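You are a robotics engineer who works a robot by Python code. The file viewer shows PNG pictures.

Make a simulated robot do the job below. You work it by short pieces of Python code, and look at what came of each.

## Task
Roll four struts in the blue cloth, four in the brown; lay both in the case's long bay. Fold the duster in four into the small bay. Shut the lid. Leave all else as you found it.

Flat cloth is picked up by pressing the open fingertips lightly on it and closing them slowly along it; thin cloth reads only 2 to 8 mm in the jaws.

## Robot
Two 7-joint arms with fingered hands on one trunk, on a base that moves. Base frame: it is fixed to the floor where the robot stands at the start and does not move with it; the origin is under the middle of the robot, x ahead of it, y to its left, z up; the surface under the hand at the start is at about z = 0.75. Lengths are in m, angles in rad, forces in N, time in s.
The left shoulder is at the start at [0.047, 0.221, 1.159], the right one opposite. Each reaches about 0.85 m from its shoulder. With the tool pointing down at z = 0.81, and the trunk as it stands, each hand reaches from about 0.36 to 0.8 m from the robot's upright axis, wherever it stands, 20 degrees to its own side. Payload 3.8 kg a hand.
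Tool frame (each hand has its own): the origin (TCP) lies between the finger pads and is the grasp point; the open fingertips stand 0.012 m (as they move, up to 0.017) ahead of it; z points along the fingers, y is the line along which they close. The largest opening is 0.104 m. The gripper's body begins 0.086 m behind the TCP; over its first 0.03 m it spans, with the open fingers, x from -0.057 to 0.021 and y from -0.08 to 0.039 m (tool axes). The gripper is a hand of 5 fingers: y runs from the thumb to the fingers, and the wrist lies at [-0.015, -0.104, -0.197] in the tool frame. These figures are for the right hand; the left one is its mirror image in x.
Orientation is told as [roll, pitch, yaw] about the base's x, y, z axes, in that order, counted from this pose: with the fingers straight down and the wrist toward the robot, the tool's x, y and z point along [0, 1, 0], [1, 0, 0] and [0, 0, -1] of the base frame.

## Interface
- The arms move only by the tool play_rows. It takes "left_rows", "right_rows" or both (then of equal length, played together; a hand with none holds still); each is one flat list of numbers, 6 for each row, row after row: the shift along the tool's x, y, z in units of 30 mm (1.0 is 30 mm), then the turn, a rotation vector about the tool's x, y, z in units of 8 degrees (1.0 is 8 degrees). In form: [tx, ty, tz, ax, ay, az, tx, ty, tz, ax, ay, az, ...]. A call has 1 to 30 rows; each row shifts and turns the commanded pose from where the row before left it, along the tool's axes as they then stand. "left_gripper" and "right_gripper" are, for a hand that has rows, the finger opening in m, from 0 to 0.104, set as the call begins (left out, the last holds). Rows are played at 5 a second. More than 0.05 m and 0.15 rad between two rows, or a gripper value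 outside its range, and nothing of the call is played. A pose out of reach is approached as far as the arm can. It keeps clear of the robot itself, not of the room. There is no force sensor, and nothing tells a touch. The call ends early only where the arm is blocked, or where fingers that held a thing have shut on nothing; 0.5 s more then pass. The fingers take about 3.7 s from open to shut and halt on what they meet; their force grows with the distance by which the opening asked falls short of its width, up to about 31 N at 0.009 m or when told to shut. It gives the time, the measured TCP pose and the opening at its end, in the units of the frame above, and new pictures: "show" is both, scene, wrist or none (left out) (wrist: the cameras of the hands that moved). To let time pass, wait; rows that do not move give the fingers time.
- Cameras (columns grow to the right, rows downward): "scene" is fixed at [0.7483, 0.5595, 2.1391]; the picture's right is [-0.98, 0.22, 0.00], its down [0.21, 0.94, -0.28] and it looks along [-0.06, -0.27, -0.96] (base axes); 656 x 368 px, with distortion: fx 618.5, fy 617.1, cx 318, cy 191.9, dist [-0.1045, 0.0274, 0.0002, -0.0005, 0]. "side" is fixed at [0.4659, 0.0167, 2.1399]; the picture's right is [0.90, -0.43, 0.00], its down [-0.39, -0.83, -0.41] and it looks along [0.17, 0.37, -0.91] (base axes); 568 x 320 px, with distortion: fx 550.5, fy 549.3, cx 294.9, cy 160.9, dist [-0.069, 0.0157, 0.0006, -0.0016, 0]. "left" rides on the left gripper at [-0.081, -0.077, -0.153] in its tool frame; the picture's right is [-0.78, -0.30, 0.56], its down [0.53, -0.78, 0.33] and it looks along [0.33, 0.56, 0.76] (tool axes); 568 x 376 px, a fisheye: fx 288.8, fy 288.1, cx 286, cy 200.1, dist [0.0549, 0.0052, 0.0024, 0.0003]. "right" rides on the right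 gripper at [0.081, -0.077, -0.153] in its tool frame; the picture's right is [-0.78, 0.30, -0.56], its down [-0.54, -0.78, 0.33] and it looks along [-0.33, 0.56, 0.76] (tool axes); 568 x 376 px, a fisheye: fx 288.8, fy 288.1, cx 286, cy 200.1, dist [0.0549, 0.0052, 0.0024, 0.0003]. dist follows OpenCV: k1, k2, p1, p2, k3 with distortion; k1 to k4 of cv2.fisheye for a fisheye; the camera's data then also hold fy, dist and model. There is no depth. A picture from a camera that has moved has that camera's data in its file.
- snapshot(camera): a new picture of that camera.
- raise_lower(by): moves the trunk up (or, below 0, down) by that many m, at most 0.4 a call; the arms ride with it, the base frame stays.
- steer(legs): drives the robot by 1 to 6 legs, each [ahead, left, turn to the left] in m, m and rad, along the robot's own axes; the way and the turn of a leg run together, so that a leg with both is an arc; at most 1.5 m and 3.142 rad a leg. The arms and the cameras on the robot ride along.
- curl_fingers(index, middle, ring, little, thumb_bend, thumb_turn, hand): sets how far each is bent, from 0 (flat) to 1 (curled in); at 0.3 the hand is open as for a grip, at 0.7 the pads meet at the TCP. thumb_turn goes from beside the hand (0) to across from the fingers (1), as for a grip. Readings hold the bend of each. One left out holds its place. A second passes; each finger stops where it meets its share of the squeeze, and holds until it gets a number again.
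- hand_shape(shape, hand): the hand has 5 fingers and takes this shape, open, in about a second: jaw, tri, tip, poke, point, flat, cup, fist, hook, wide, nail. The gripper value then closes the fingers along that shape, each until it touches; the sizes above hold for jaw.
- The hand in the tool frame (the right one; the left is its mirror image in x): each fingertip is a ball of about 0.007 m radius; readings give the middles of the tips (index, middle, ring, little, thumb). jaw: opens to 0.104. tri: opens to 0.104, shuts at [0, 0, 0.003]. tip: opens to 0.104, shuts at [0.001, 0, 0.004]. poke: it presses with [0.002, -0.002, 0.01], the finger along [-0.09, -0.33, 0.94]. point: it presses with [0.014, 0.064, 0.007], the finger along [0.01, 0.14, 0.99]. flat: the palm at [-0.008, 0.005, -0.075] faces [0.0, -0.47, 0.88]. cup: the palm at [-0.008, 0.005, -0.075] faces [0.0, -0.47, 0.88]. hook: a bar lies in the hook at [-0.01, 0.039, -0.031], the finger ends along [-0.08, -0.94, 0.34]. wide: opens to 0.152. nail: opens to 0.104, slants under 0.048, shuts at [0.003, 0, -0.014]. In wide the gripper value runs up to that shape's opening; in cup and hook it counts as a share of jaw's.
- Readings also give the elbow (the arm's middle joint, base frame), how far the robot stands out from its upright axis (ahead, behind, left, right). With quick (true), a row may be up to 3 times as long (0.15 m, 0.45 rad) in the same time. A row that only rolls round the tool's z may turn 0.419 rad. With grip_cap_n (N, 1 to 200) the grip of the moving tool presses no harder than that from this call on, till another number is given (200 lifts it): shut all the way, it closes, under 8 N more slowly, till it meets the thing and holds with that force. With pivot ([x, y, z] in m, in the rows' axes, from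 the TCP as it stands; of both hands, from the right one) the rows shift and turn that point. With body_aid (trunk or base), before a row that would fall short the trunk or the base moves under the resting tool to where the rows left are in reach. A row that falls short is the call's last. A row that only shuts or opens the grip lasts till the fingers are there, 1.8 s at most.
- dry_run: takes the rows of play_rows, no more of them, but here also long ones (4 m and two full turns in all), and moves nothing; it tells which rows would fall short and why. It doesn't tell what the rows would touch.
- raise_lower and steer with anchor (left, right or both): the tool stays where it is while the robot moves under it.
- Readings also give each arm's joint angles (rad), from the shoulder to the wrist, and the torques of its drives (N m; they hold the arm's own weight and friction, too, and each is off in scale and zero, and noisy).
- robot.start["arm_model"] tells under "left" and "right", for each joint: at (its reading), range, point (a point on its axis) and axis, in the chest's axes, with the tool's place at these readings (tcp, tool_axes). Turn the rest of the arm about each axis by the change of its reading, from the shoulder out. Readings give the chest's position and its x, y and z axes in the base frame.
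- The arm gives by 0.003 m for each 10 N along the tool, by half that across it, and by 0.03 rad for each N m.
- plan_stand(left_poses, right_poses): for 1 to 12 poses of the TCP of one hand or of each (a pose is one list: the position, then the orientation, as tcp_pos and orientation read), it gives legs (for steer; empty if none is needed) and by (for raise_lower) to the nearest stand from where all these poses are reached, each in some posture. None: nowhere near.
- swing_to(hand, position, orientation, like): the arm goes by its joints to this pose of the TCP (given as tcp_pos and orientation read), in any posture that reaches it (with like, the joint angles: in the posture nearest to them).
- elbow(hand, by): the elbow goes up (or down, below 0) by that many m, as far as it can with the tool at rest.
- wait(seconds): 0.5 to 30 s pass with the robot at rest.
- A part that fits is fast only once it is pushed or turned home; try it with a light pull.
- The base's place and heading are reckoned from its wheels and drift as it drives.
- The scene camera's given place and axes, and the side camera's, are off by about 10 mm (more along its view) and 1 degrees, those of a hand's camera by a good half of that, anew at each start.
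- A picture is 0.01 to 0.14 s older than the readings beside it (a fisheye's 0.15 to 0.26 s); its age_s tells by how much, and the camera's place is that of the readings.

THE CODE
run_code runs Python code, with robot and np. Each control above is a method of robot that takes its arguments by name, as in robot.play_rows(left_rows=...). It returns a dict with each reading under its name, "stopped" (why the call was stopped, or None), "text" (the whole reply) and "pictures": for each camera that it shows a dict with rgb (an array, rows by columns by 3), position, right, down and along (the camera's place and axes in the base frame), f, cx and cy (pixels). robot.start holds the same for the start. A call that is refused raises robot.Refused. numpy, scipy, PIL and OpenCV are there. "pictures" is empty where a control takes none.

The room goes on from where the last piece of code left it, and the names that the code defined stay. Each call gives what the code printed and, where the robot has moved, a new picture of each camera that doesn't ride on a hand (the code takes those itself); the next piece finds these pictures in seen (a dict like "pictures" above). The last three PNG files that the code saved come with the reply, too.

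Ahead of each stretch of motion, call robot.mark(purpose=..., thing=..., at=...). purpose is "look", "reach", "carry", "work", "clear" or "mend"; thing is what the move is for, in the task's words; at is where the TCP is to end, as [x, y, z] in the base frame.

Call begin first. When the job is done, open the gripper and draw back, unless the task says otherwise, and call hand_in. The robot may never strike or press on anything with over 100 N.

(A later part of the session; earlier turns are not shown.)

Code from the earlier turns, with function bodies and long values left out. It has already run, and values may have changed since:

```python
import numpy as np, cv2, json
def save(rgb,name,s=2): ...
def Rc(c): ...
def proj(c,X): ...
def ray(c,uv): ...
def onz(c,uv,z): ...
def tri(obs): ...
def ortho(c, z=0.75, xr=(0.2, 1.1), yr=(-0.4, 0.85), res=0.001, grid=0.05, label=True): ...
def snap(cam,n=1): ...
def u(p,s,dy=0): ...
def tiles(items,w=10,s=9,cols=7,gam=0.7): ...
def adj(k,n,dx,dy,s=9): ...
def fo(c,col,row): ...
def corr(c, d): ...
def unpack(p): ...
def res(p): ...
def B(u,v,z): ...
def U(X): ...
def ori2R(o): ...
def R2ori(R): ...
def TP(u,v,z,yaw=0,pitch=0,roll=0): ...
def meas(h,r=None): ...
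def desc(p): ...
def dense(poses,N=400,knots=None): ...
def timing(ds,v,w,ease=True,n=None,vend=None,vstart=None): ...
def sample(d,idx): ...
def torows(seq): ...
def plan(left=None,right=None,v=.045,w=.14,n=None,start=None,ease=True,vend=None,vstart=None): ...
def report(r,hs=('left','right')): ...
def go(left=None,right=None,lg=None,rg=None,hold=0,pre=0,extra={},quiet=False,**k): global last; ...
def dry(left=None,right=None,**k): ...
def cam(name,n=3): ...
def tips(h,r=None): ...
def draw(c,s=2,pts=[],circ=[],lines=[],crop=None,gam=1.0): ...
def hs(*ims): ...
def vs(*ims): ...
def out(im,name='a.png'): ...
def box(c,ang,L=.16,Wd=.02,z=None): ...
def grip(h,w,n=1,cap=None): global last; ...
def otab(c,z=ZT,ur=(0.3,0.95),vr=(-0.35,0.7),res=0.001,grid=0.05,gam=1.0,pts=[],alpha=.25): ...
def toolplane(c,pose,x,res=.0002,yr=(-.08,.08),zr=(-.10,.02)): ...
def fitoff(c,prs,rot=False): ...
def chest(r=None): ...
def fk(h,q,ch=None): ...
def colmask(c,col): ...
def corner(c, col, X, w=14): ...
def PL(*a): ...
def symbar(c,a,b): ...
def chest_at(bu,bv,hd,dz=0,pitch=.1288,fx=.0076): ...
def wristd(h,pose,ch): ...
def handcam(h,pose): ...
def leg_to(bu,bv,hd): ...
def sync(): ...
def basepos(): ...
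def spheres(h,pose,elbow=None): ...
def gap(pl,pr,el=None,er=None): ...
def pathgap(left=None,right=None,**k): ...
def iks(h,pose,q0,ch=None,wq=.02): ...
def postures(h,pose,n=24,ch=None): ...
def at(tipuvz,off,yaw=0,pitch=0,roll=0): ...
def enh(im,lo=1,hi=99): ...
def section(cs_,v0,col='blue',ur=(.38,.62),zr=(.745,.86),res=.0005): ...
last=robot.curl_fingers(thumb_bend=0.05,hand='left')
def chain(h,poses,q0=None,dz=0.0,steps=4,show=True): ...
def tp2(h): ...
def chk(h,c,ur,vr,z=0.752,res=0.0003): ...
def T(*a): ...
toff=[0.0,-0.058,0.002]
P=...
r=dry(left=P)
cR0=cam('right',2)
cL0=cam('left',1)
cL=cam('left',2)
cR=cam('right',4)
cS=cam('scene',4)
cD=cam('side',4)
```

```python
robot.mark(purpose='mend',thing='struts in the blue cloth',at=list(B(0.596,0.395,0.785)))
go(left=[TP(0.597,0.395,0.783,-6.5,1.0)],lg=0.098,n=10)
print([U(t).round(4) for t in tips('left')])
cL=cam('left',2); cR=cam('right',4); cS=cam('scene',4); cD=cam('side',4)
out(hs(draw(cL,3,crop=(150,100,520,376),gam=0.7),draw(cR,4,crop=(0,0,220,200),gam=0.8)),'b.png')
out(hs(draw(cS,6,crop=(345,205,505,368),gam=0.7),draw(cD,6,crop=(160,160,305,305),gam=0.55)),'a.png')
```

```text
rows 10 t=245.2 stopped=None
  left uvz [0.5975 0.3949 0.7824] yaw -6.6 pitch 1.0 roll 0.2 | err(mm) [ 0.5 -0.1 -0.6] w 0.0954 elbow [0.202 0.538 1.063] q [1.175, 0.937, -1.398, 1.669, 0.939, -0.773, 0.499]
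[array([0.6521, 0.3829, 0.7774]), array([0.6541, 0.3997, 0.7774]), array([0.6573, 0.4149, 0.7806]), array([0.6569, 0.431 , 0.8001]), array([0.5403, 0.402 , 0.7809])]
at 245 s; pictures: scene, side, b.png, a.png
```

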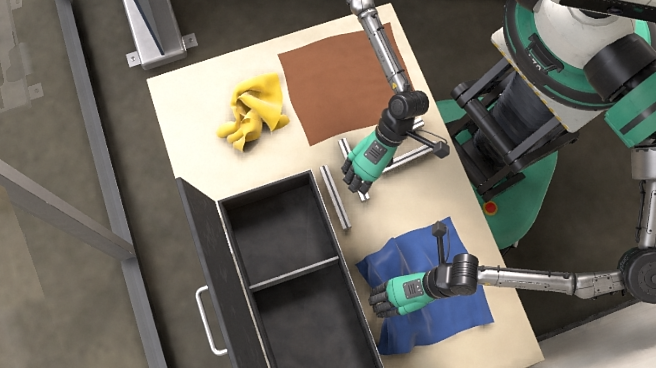

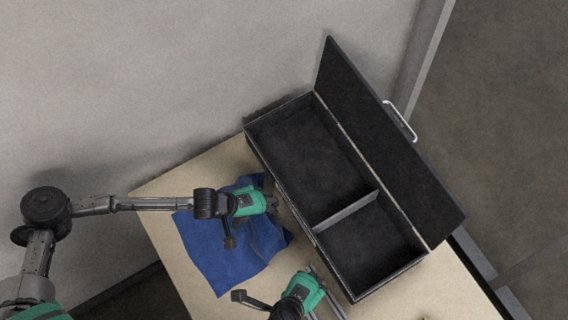

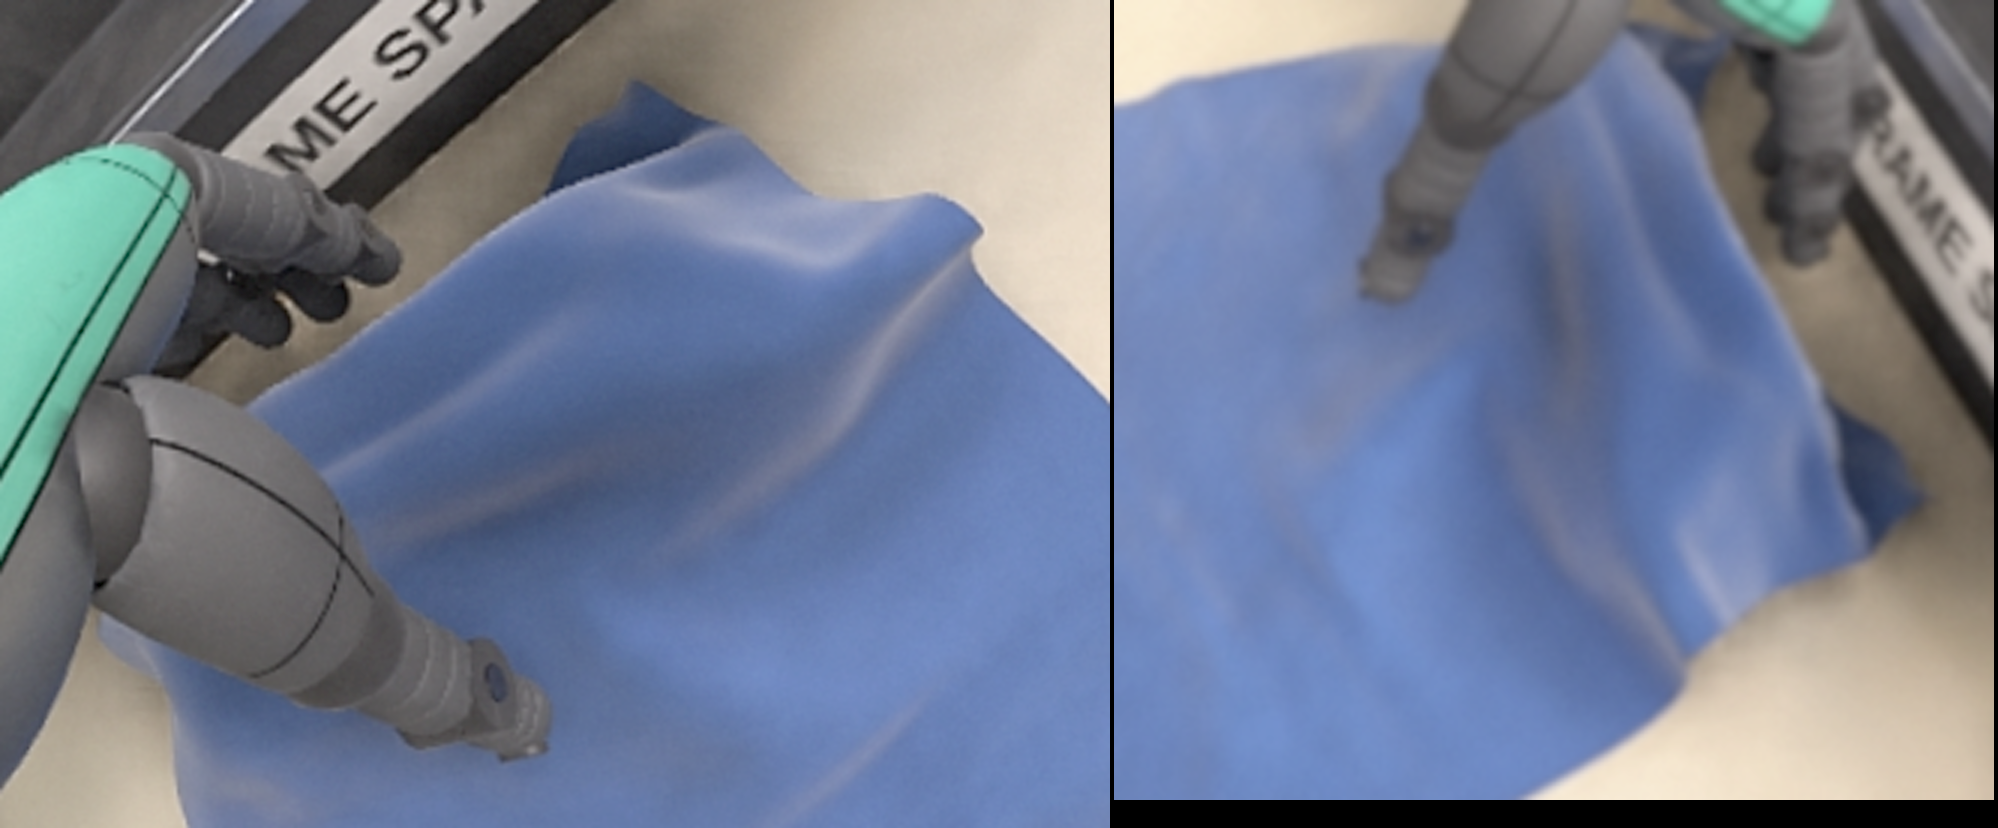

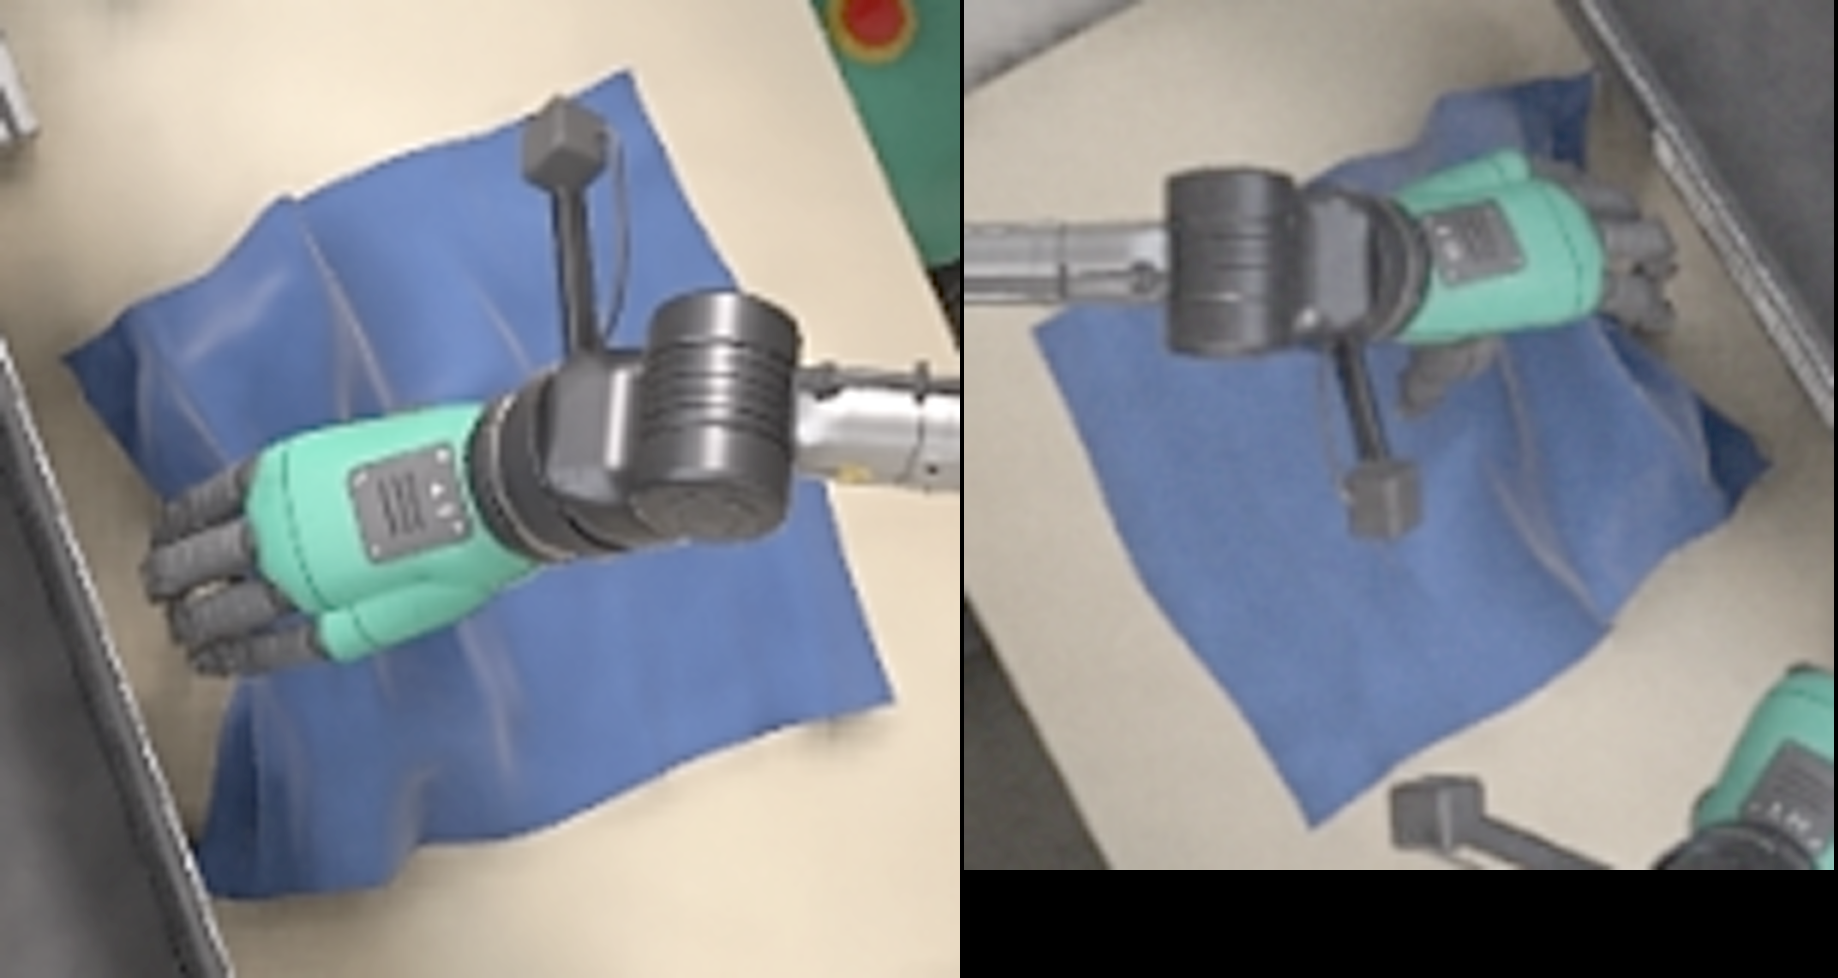

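```python
robot.mark(purpose='mend',thing='blue cloth',at=list(B(0.315,0.395,0.759)))
P1=[TP(0.595,0.395,0.812,-6,0),TP(0.55,0.395,0.826,-4,-1),TP(0.495,0.395,0.80,-2,-1),TP(0.481,0.395,0.772,0,-1),TP(0.48,0.395,0.759,0,-1)]
P2=[TP(0.40,0.395,0.759,0,-1),TP(0.325,0.395,0.7595,0,0)]
r=dry(left=P1+P2); print(r['text'][:60]); print(pathgap(left=P1+P2))
chain('left',P1[-1:]+P2)
assert 'every row' in r['text']
go(left=P1,v=0.03)
go(left=P2,v=0.012)
cL=cam('left',2); cR=cam('right',2); cS=cam('scene',3); cD=cam('side',3)
out(hs(draw(cL,1.5,gam=0.8),draw(cR,1.5,gam=0.8)),'b.png')
out(hs(otab(cS,0.755,(0.30,0.70),(0.22,0.60),0.0005,0.02,gam=0.7),otab(cD,0.755,(0.30,0.70),(0.22,0.60),0.0005,0.02,gam=0.6)),'a.png')
```

```text
11 rows: every row is in reach
left fingertips at the last pose, as now bent (base frame): [[0.337, 0.428, 0.755], [0.335, 0.445, 0.755], [0.333, 0.461, 0.759], [0.33, 0.477, 0.777], [0.224, 0.422, 0.757]]
every row is in reach
left fingertips at the last pose, as n
((0.086, (12, 12)), 3)
l [0.48  0.395 0.759] err 0.0002 [ 0.95  1.25 -1.4   2.08  0.53 -0.73  0.95] elb [0.11  0.564 1.08 ] wr [0.372 0.41  0.954]
l [0.4   0.395 0.759] err 0.0001 [ 0.84  1.48 -1.44  2.29  0.31 -0.67  1.12] elb [0.055 0.569 1.118] wr [0.292 0.41  0.954]
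l [0.325 0.395 0.759] err 0.0002 [ 0.76  1.69 -1.55  2.45  0.05 -0.59  1.31] elb [0.013 0.563 1.162] wr [0.221 0.41  0.957]
rows 8 t=247.3 stopped=None
  left uvz [0.4801 0.3944 0.7597] yaw 0.2 pitch -0.9 roll 0.2 | err(mm) [ 0.1 -0.6  0.7] w 0.0954 elbow [0.111 0.564 1.082] q [0.976, 1.25, -1.426, 2.08, 0.524, -0.74, 0.958]
rows 13 t=251.0 stopped=None
  left uvz [0.3258 0.3947 0.7604] yaw -0.2 pitch -0.5 roll 0.1 | err(mm) [ 0.8 -0.3  0.9] w 0.0957 elbow [0.013 0.563 1.163] q [0.737, 1.689, -1.524, 2.445, 0.033, -0.586, 1.326]
at 251 s; pictures: scene, side, b.png, a.png
```

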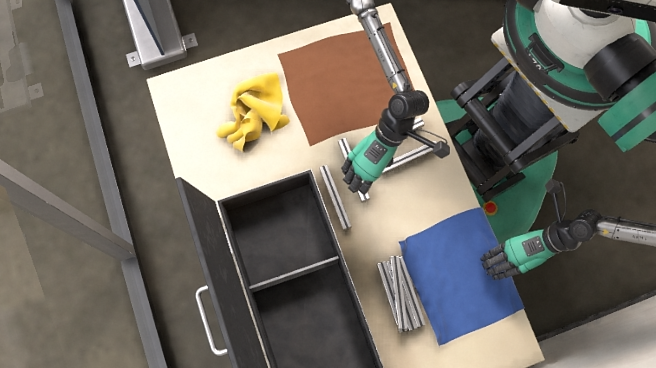

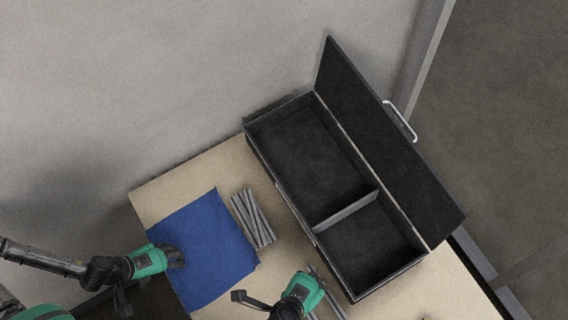

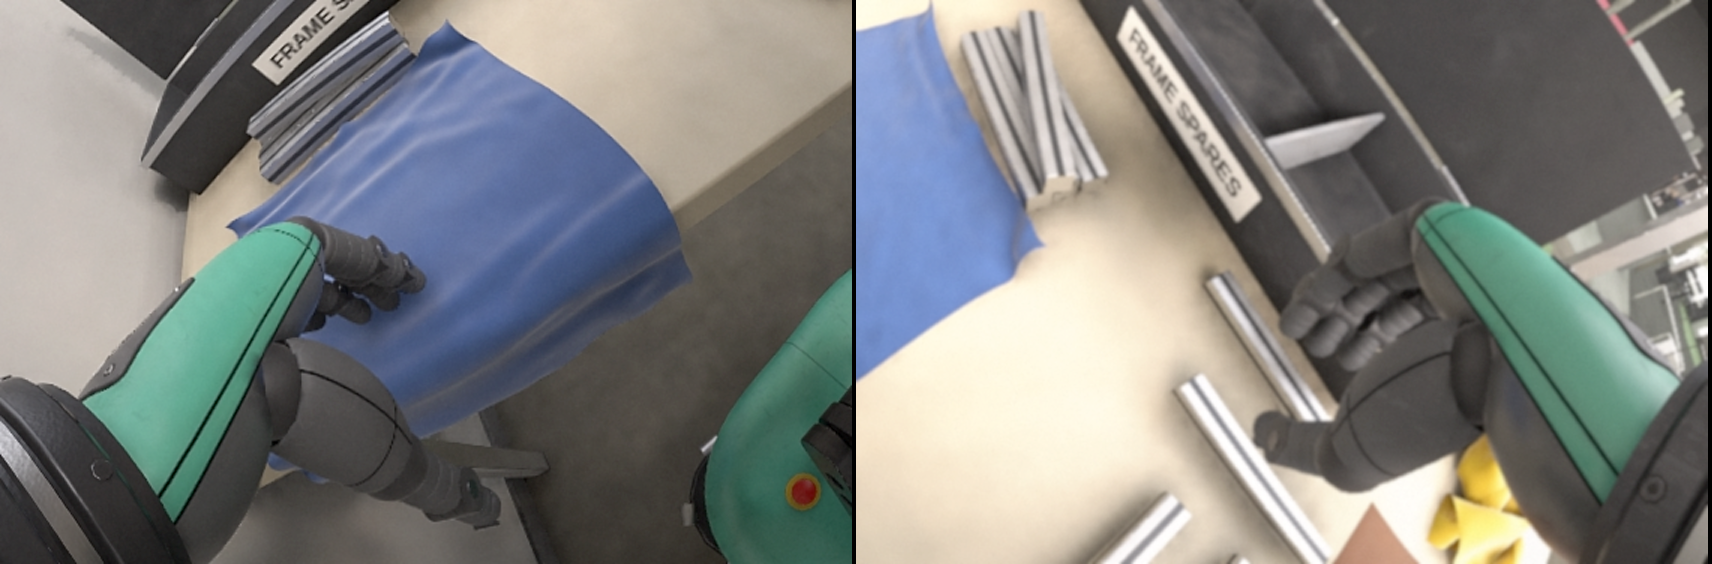

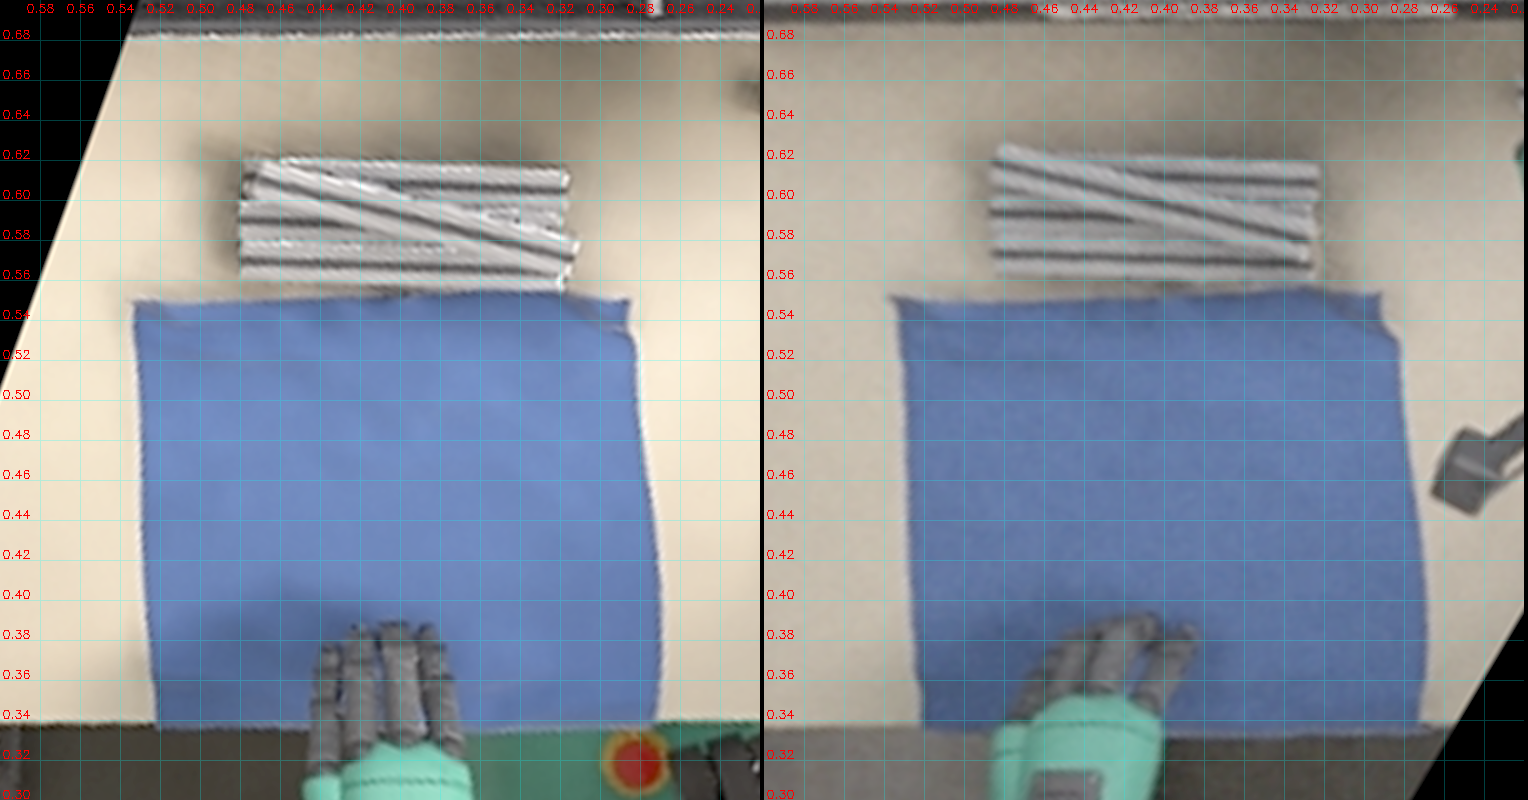

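```python
go(left=[TP(0.314,0.395,0.7595,0,0)],n=2,quiet=True)
robot.mark(purpose='reach',thing='struts for the blue cloth',at=list(B(0.589,0.397,0.768)))
P1=[TP(0.325,0.398,0.785,0,0),TP(0.45,0.425,0.825,0,0),TP(0.565,0.445,0.825,0.5,0),TP(0.592,0.446,0.806,0.5,0),TP(0.593,0.446,0.787,0.5,0)]
r=dry(left=P1); assert 'every row' in r['text']
go(left=P1,lg=0.08,v=0.04)
go(left=[TP(0.557,0.446,0.787,0.5,0)],n=4,quiet=True)
cL=cam('left',1); cS=cam('scene',2); cR=cam('right',2)
out(hs(*[otab(c,0.79,(0.50,0.68),(0.28,0.54),0.0005,0.02,gam=0.8) for c in (cS,cL,cR)]),'a.png')
```

```text
11 rows: every row is in reach
left fingertips at the last pose, as now bent (base frame): [[0.598, 0.508, 0.783], [0.598, 0.525, 0.783], [0.594, 0.541, 0.787], [0.591, 0.557, 0.805], [0.486, 0.501, 0.784]]
rows 11 t=254.7 stopped=None
  left uvz [0.5934 0.4456 0.786 ] yaw 0.4 pitch 0.0 roll -0.2 | err(mm) [ 0.4 -0.4 -1. ] w 0.0798 elbow [0.177 0.542 1.052] q [1.018, 0.988, -1.19, 1.642, 0.909, -0.799, 0.487]
at 256 s; pictures: scene, side, a.png
```

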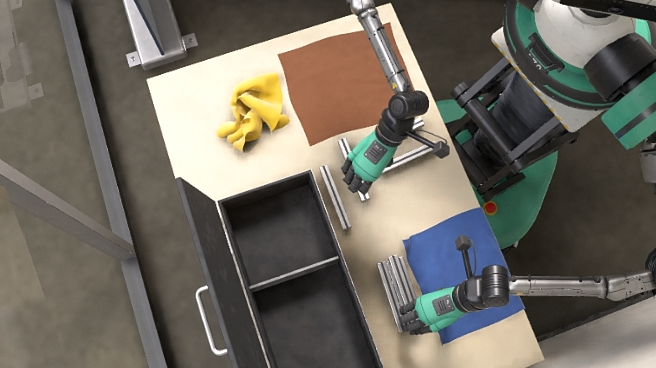

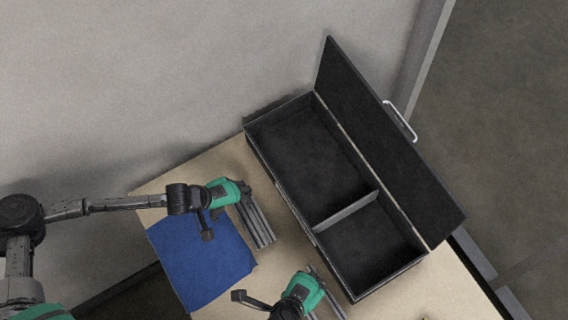

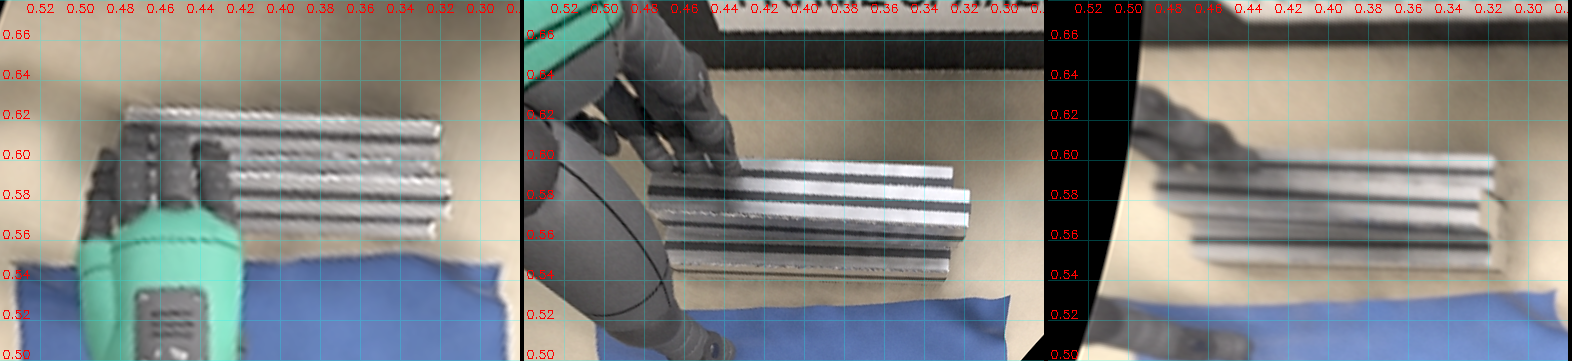

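```python
P=[TP(0.575,0.43,0.788,-3,0),TP(0.587,0.401,0.785,-8,0),TP(0.5875,0.397,0.7675,-8.5,0)]
go(left=P,v=0.02)
go(left=[TP(0.5875,0.397,0.7675,-8.5,0)],lg=0.04,n=6,extra={'grip_cap_n':25})
assert 0.045<last['left_gripper_width']<0.06
robot.mark(purpose='carry',thing='struts for the blue cloth',at=list(B(0.406,0.399,0.77)))
Lp=[TP(0.583,0.397,0.788,-8,0),TP(0.50,0.398,0.797,-6.5,0),TP(0.415,0.399,0.787,-5,0),TP(0.406,0.399,0.7695,-5,0)]
Rp=[TP(0.58,0.163,0.875,29,0),TP(0.575,0.19,0.865,26,0),TP(0.565,0.215,0.85,22,0),TP(0.56,0.225,0.845,20,0)]
print(pathgap(left=Lp,right=Rp)); r=dry(left=Lp,right=Rp); assert 'every row' in r['text']
go(left=Lp,right=Rp,v=0.025)
cL=cam('left',1); cS=cam('scene',2); cR=cam('right',2)
out(hs(otab(cS,0.76,(0.32,0.60),(0.24,0.56),0.0005,0.02,gam=0.8),otab(cR,0.752,(0.32,0.60),(0.24,0.56),0.0005,0.02,gam=0.8),draw(cL,1.4,gam=0.8)),'a.png')
```

```text
rows 5 t=257.3 stopped=None
  left uvz [0.5872 0.397  0.7664] yaw -8.4 pitch 0.1 roll -0.1 | err(mm) [-0.3  0.  -1.1] w 0.0798 elbow [0.185 0.536 1.042] q [1.016, 0.946, -1.25, 1.676, 0.913, -0.757, 0.41]
rows 6 t=264.1 stopped=None
  left uvz [0.5872 0.3971 0.7661] yaw -8.3 pitch 0.2 roll -0.2 | err(mm) [-0.3  0.1 -1.4] w 0.0489 elbow [0.185 0.536 1.042] q [1.016, 0.946, -1.25, 1.676, 0.913, -0.757, 0.412]
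((0.081, (12, 12)), 3)
8 rows: every row is in reach
left fingertips at the last pose, as now bent (base frame): [[0.396, 0.435, 0.765], [0.395, 0.452, 0.765], [0.394, 0.469, 0.769], [0.39, 0.484, 0.781], [0.326, 0.44, 0.766]]
right fingertips at the last pose, as now bent (base frame): [[0.551, 0.301, 0.842], [0.559, 0.285, 0.842], [0.566, 0.271, 0.845], [0.574, 0.258, 0.857], [0.51, 0.274, 0.843]]
rows 10 t=266.6 stopped=None
  left uvz [0.4062 0.3995 0.7681] yaw -5.3 pitch -0.2 roll 0.1 | err(mm) [ 0.2  0.5 -1.4] w 0.0486 elbow [0.051 0.569 1.121] q [0.716, 1.492, -1.26, 2.272, 0.499, -0.614, 0.89]
  right uvz [0.5601 0.2251 0.8449] yaw 19.8 pitch 0.2 roll 0.1 | err(mm) [ 0.1  0.1 -0.1] w 0.0336 elbow [ 0.504 -0.147  1.101] q [1.51, 0.38, -1.716, 1.847, 0.688, -1.36, 1.553]
at 267 s; pictures: scene, side
```

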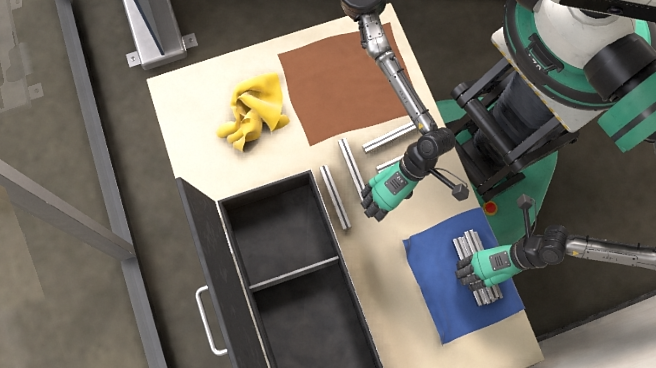

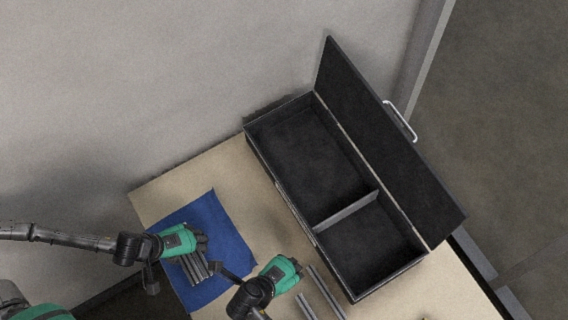

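```python
cL=cam('left',1); cS=cam('scene',2); cR=cam('right',2)
im=hs(otab(cS,0.76,(0.32,0.60),(0.24,0.56),0.0005,0.02,gam=0.8),otab(cR,0.752,(0.32,0.60),(0.24,0.56),0.0005,0.02,gam=0.8))
print(im.shape)
out(im,'a.png')
out(draw(cL,2,gam=0.8),'b.png')
```

```text
(560, 1290, 3)
at 269 s; pictures: a.png, b.png
```

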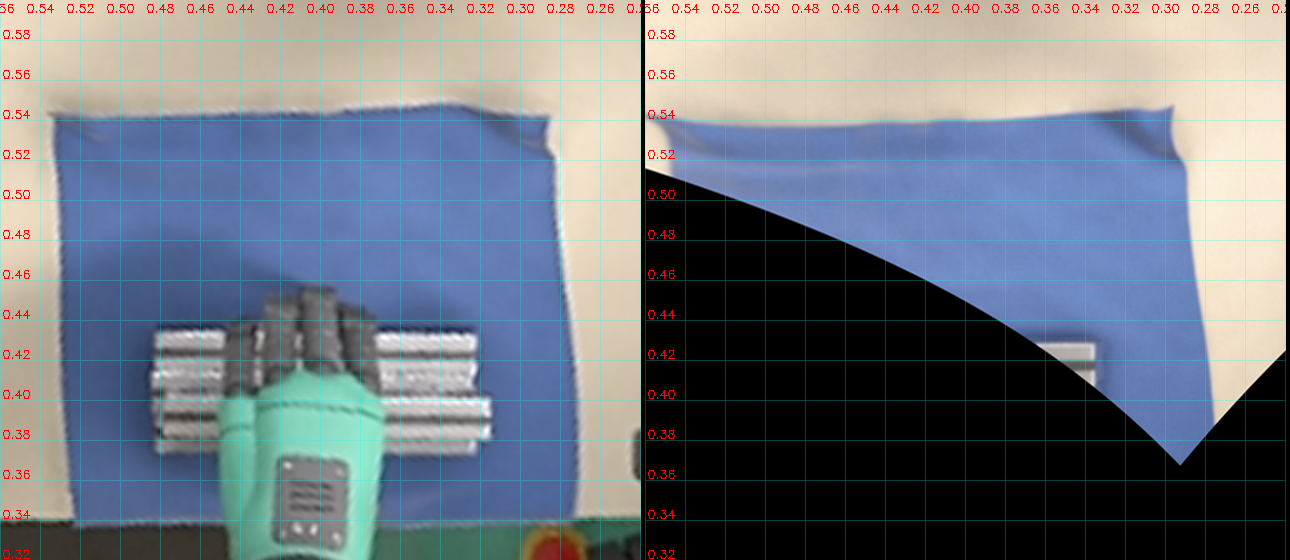

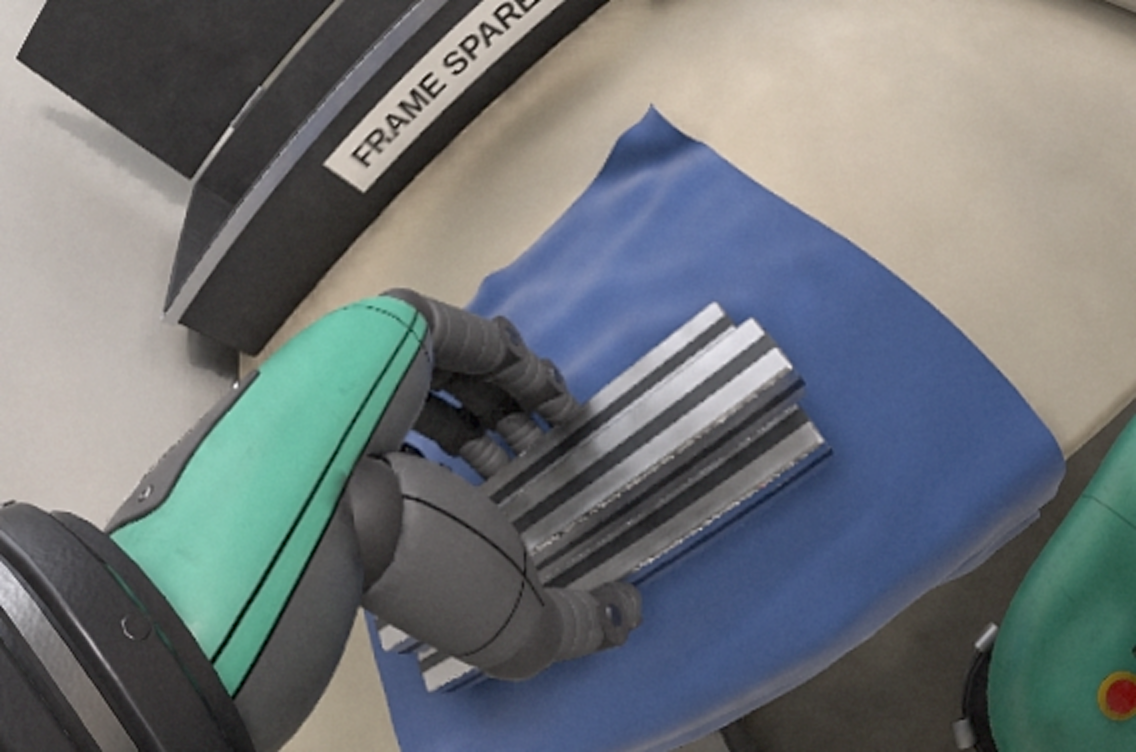

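```python
go(left=[TP(0.398,0.399,0.7715,-5,0),TP(0.394,0.399,0.768,-5,0)],n=2)
robot.mark(purpose='reach',thing='blue cloth',at=list(B(0.517,0.508,0.758)))
go(left=[TP(0.394,0.399,0.7685,-5,0)],lg=0.074,n=3,quiet=True)
go(left=[TP(0.394,0.40,0.795,-5,0),TP(0.40,0.408,0.812,-6,0)],n=2,quiet=True)
Lp=[TP(0.45,0.46,0.82,-9,0),TP(0.505,0.502,0.80,-12,-0.5),TP(0.517,0.508,0.771,-13,-0.5)]
Rp=[TP(0.545,0.255,0.83,18,0),TP(0.527,0.292,0.80,15,-0.5),TP(0.522,0.305,0.771,14,-0.5)]
print(pathgap(left=Lp,right=Rp)); r=dry(left=Lp,right=Rp); assert 'every row' in r['text']
go(left=Lp,right=Rp,lg=0.03,rg=0.03,n=8)
cL=cam('left',1); cR=cam('right',2); cS=cam('scene',1)
out(hs(chk('left',cL,(0.45,0.58),(0.44,0.58)),chk('right',cR,(0.45,0.58),(0.24,0.38)),otab(cS,0.77,(0.34,0.58),(0.24,0.56),0.0005,0.02,gam=0.8)),'a.png')
```

```text
rows 2 t=271.6 stopped=None
  left uvz [0.3943 0.3997 0.7673] yaw -5.3 pitch -0.2 roll 0.1 | err(mm) [ 0.3  0.7 -0.7] w 0.0486 elbow [0.045 0.568 1.128] q [0.696, 1.527, -1.269, 2.299, 0.454, -0.597, 0.929]
((0.03, (12, 12)), 7)
7 rows: every row is in reach
left fingertips at the last pose, as now bent (base frame): [[0.502, 0.55, 0.767], [0.504, 0.567, 0.767], [0.506, 0.583, 0.77], [0.508, 0.599, 0.784], [0.415, 0.567, 0.767]]
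right fingertips at the last pose, as now bent (base frame): [[0.507, 0.374, 0.768], [0.513, 0.358, 0.768], [0.518, 0.343, 0.772], [0.525, 0.33, 0.784], [0.463, 0.352, 0.768]]
rows 8 t=276.3 stopped=None
  left uvz [0.5173 0.5082 0.7708] yaw -13.0 pitch -0.4 roll -0.1 | err(mm) [ 0.3  0.2 -0.2] w 0.0291 elbow [0.109 0.564 1.082] q [0.895, 1.25, -1.161, 1.679, 1.377, -0.59, -0.134]
  right uvz [0.5221 0.3057 0.7707] yaw 13.8 pitch -0.5 roll -0.1 | err(mm) [ 0.1  0.7 -0.3] w 0.0309 elbow [ 0.473 -0.048  1.053] q [1.353, 0.021, -1.782, 1.485, 0.567, -1.389, 1.719]
at 276 s; pictures: scene, side, a.png
```

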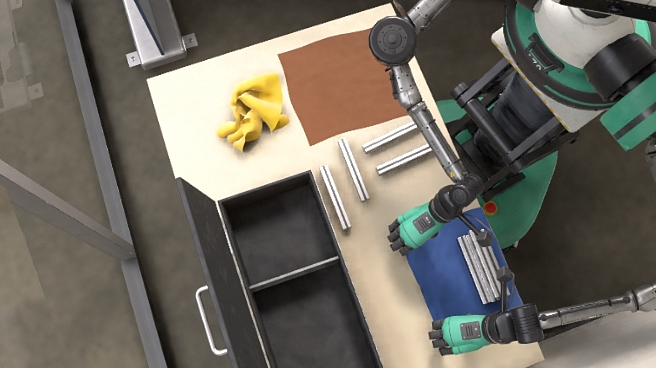

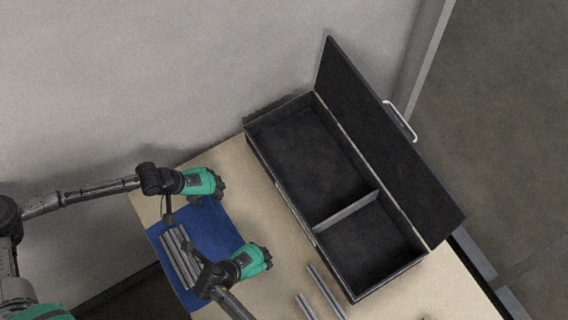

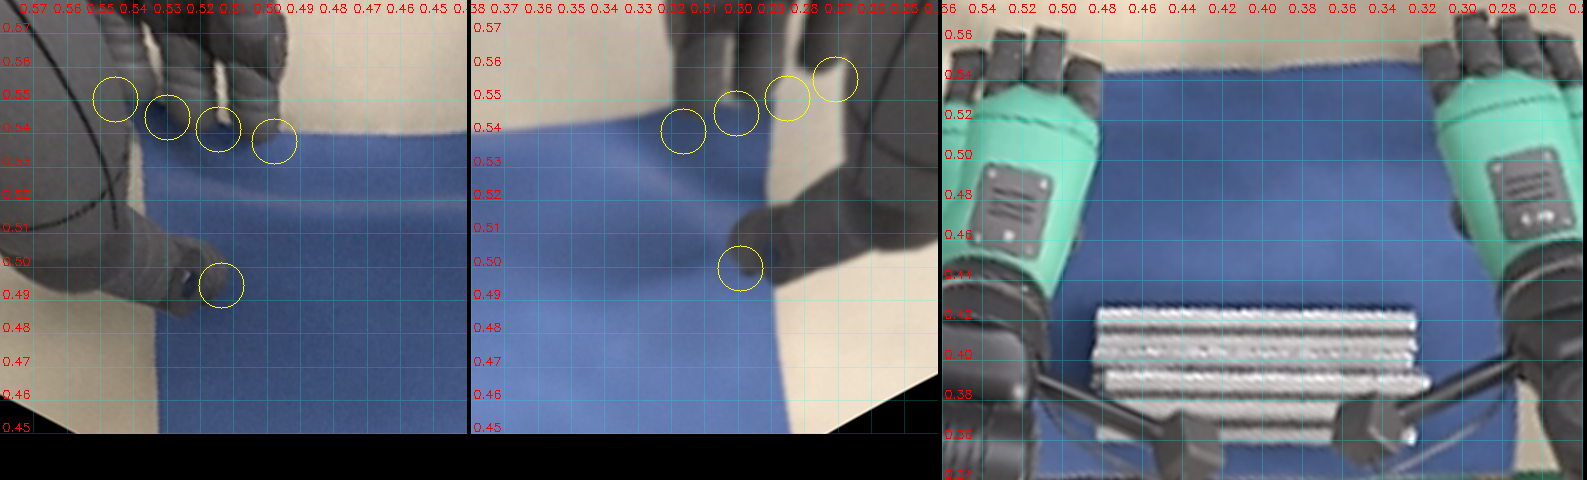

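```python
go(left=[TP(0.516,0.508,0.7575,-13,-0.7)],right=[TP(0.523,0.308,0.7575,14,-0.5)],n=2)
go(left=[TP(0.501,0.5115,0.7575,-13,-0.7)],right=[TP(0.508,0.3045,0.7575,14,-0.5)],lg=0.0,rg=0.0,n=6,extra={'grip_cap_n':16})
def pg(h): 
    f=np.array(last[h+'_fingertips']); return (f[0,1]-f[4,1]).round(4),(f[1,1]-f[4,1]).round(4)
print(pg('left'),pg('right'))
cL=cam('left',1); cR=cam('right',1)
out(hs(draw(cL,1.5,gam=0.8),draw(cR,1.5,gam=0.8)),'b.png')
```

```text
rows 2 t=277.3 stopped=None
  left uvz [0.5161 0.5083 0.7605] yaw -12.9 pitch -0.5 roll -0.0 | err(mm) [0.1 0.3 3. ] w 0.0294 elbow [0.111 0.562 1.077] q [0.88, 1.234, -1.166, 1.656, 1.374, -0.571, -0.145]
  right uvz [0.5227 0.3081 0.7604] yaw 13.9 pitch -0.5 roll 0.1 | err(mm) [-0.3  0.1  2.9] w 0.0312 elbow [ 0.469 -0.045  1.048] q [1.332, 0.009, -1.789, 1.449, 0.55, -1.365, 1.717]
rows 6 t=279.0 stopped=None
  left uvz [0.5027 0.5109 0.7612] yaw -12.9 pitch -1.0 roll 0.1 | err(mm) [ 1.7 -0.6  3.7] w 0.0 elbow [0.098 0.566 1.084] q [0.853, 1.288, -1.164, 1.703, 1.382, -0.536, -0.145]
  right uvz [0.5087 0.3061 0.7616] yaw 13.9 pitch -0.7 roll 0.3 | err(mm) [0.7 1.6 4.1] w 0.0 elbow [ 0.471 -0.045  1.049] q [1.344, 0.009, -1.808, 1.497, 0.552, -1.395, 1.759]
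(np.float64(0.0146), np.float64(0.0132)) (np.float64(0.0124), np.float64(0.0114))
at 279 s; pictures: scene, side, b.png
```

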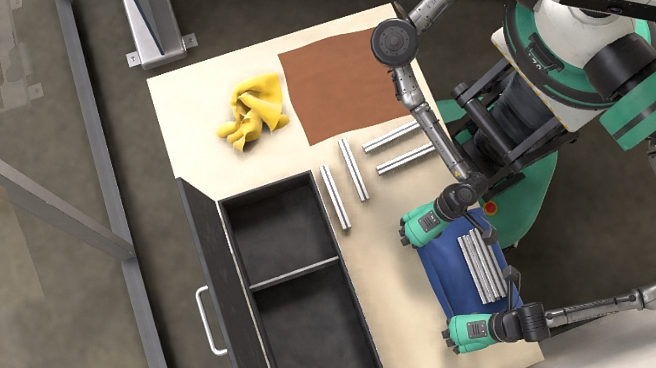

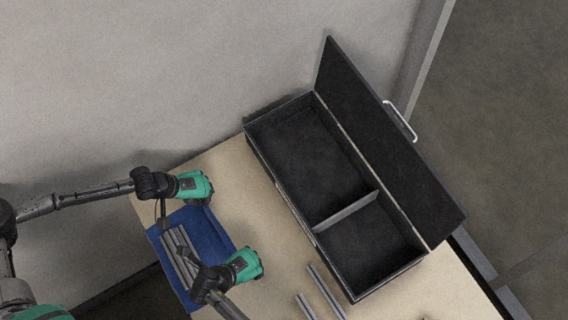

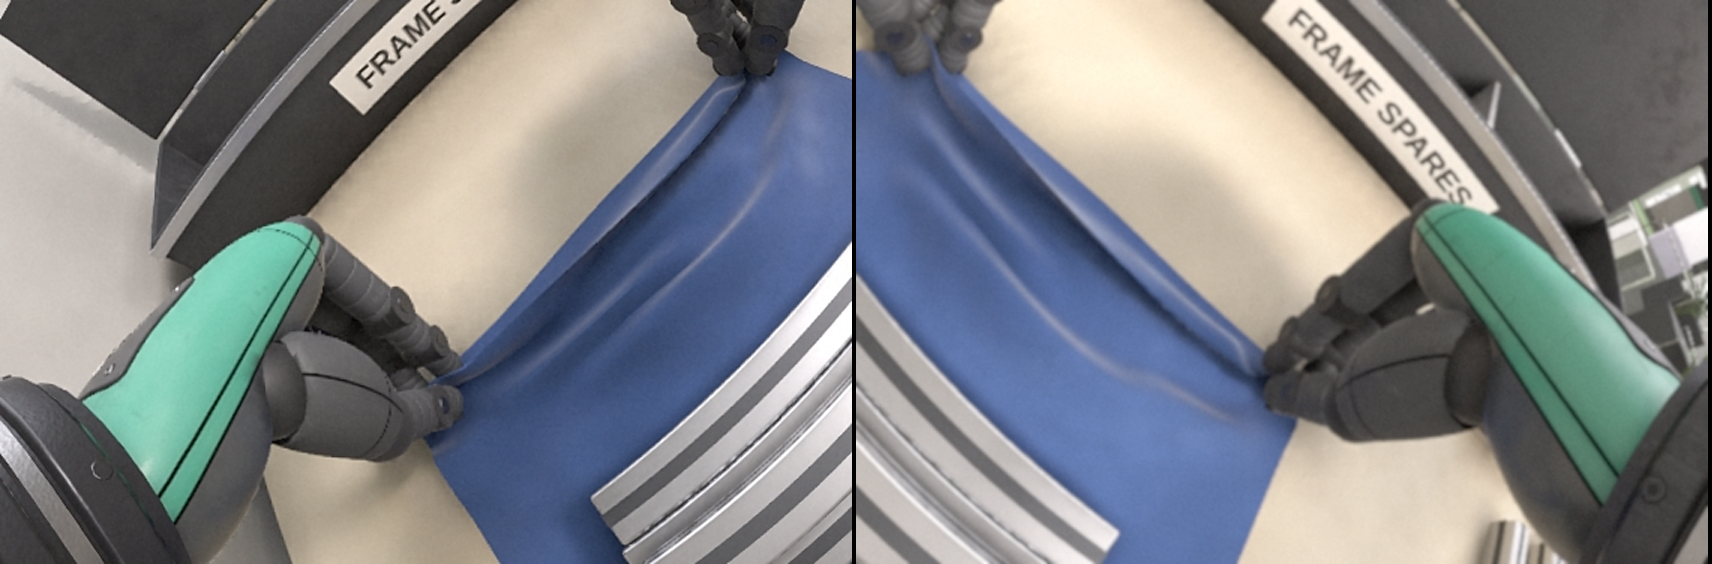

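```python
robot.mark(purpose='work',thing='blue cloth',at=list(B(0.622,0.511,0.769)))
Lp=[TP(0.508,0.511,0.767,-13,-1),TP(0.56,0.511,0.769,-13,-1),TP(0.622,0.511,0.769,-13,-1)]
Rp=[TP(0.513,0.305,0.767,14,-1),TP(0.565,0.305,0.769,14,-1),TP(0.626,0.305,0.769,14,-1)]
go(left=Lp,right=Rp,v=0.011)
print(pg('left'),pg('right'))
cL=cam('left',1); cR=cam('right',1); cS=cam('scene',1)
out(hs(draw(cL,1.5,gam=0.8),draw(cR,1.5,gam=0.8)),'b.png')
out(otab(cS,0.77,(0.32,0.70),(0.24,0.56),0.0005,0.02,gam=0.8),'a.png')
```

```text
rows 12 t=282.1 stopped=None
  left uvz [0.6219 0.5112 0.7684] yaw -13.0 pitch -0.8 roll 0.1 | err(mm) [-0.1  0.2 -0.6] w 0.0 elbow [0.202 0.53  1.045] q [1.056, 0.894, -1.152, 1.244, 1.419, -0.71, -0.3]
  right uvz [0.6259 0.3047 0.7688] yaw 14.0 pitch -1.1 roll -0.1 | err(mm) [-0.1 -0.3 -0.2] w 0.0 elbow [ 0.477 -0.046  1.064] q [1.391, 0.019, -1.759, 1.189, 0.649, -1.159, 1.513]
(np.float64(0.0145), np.float64(0.0118)) (np.float64(-0.001), np.float64(0.0038))
at 282 s; pictures: scene, side, b.png, a.png
```

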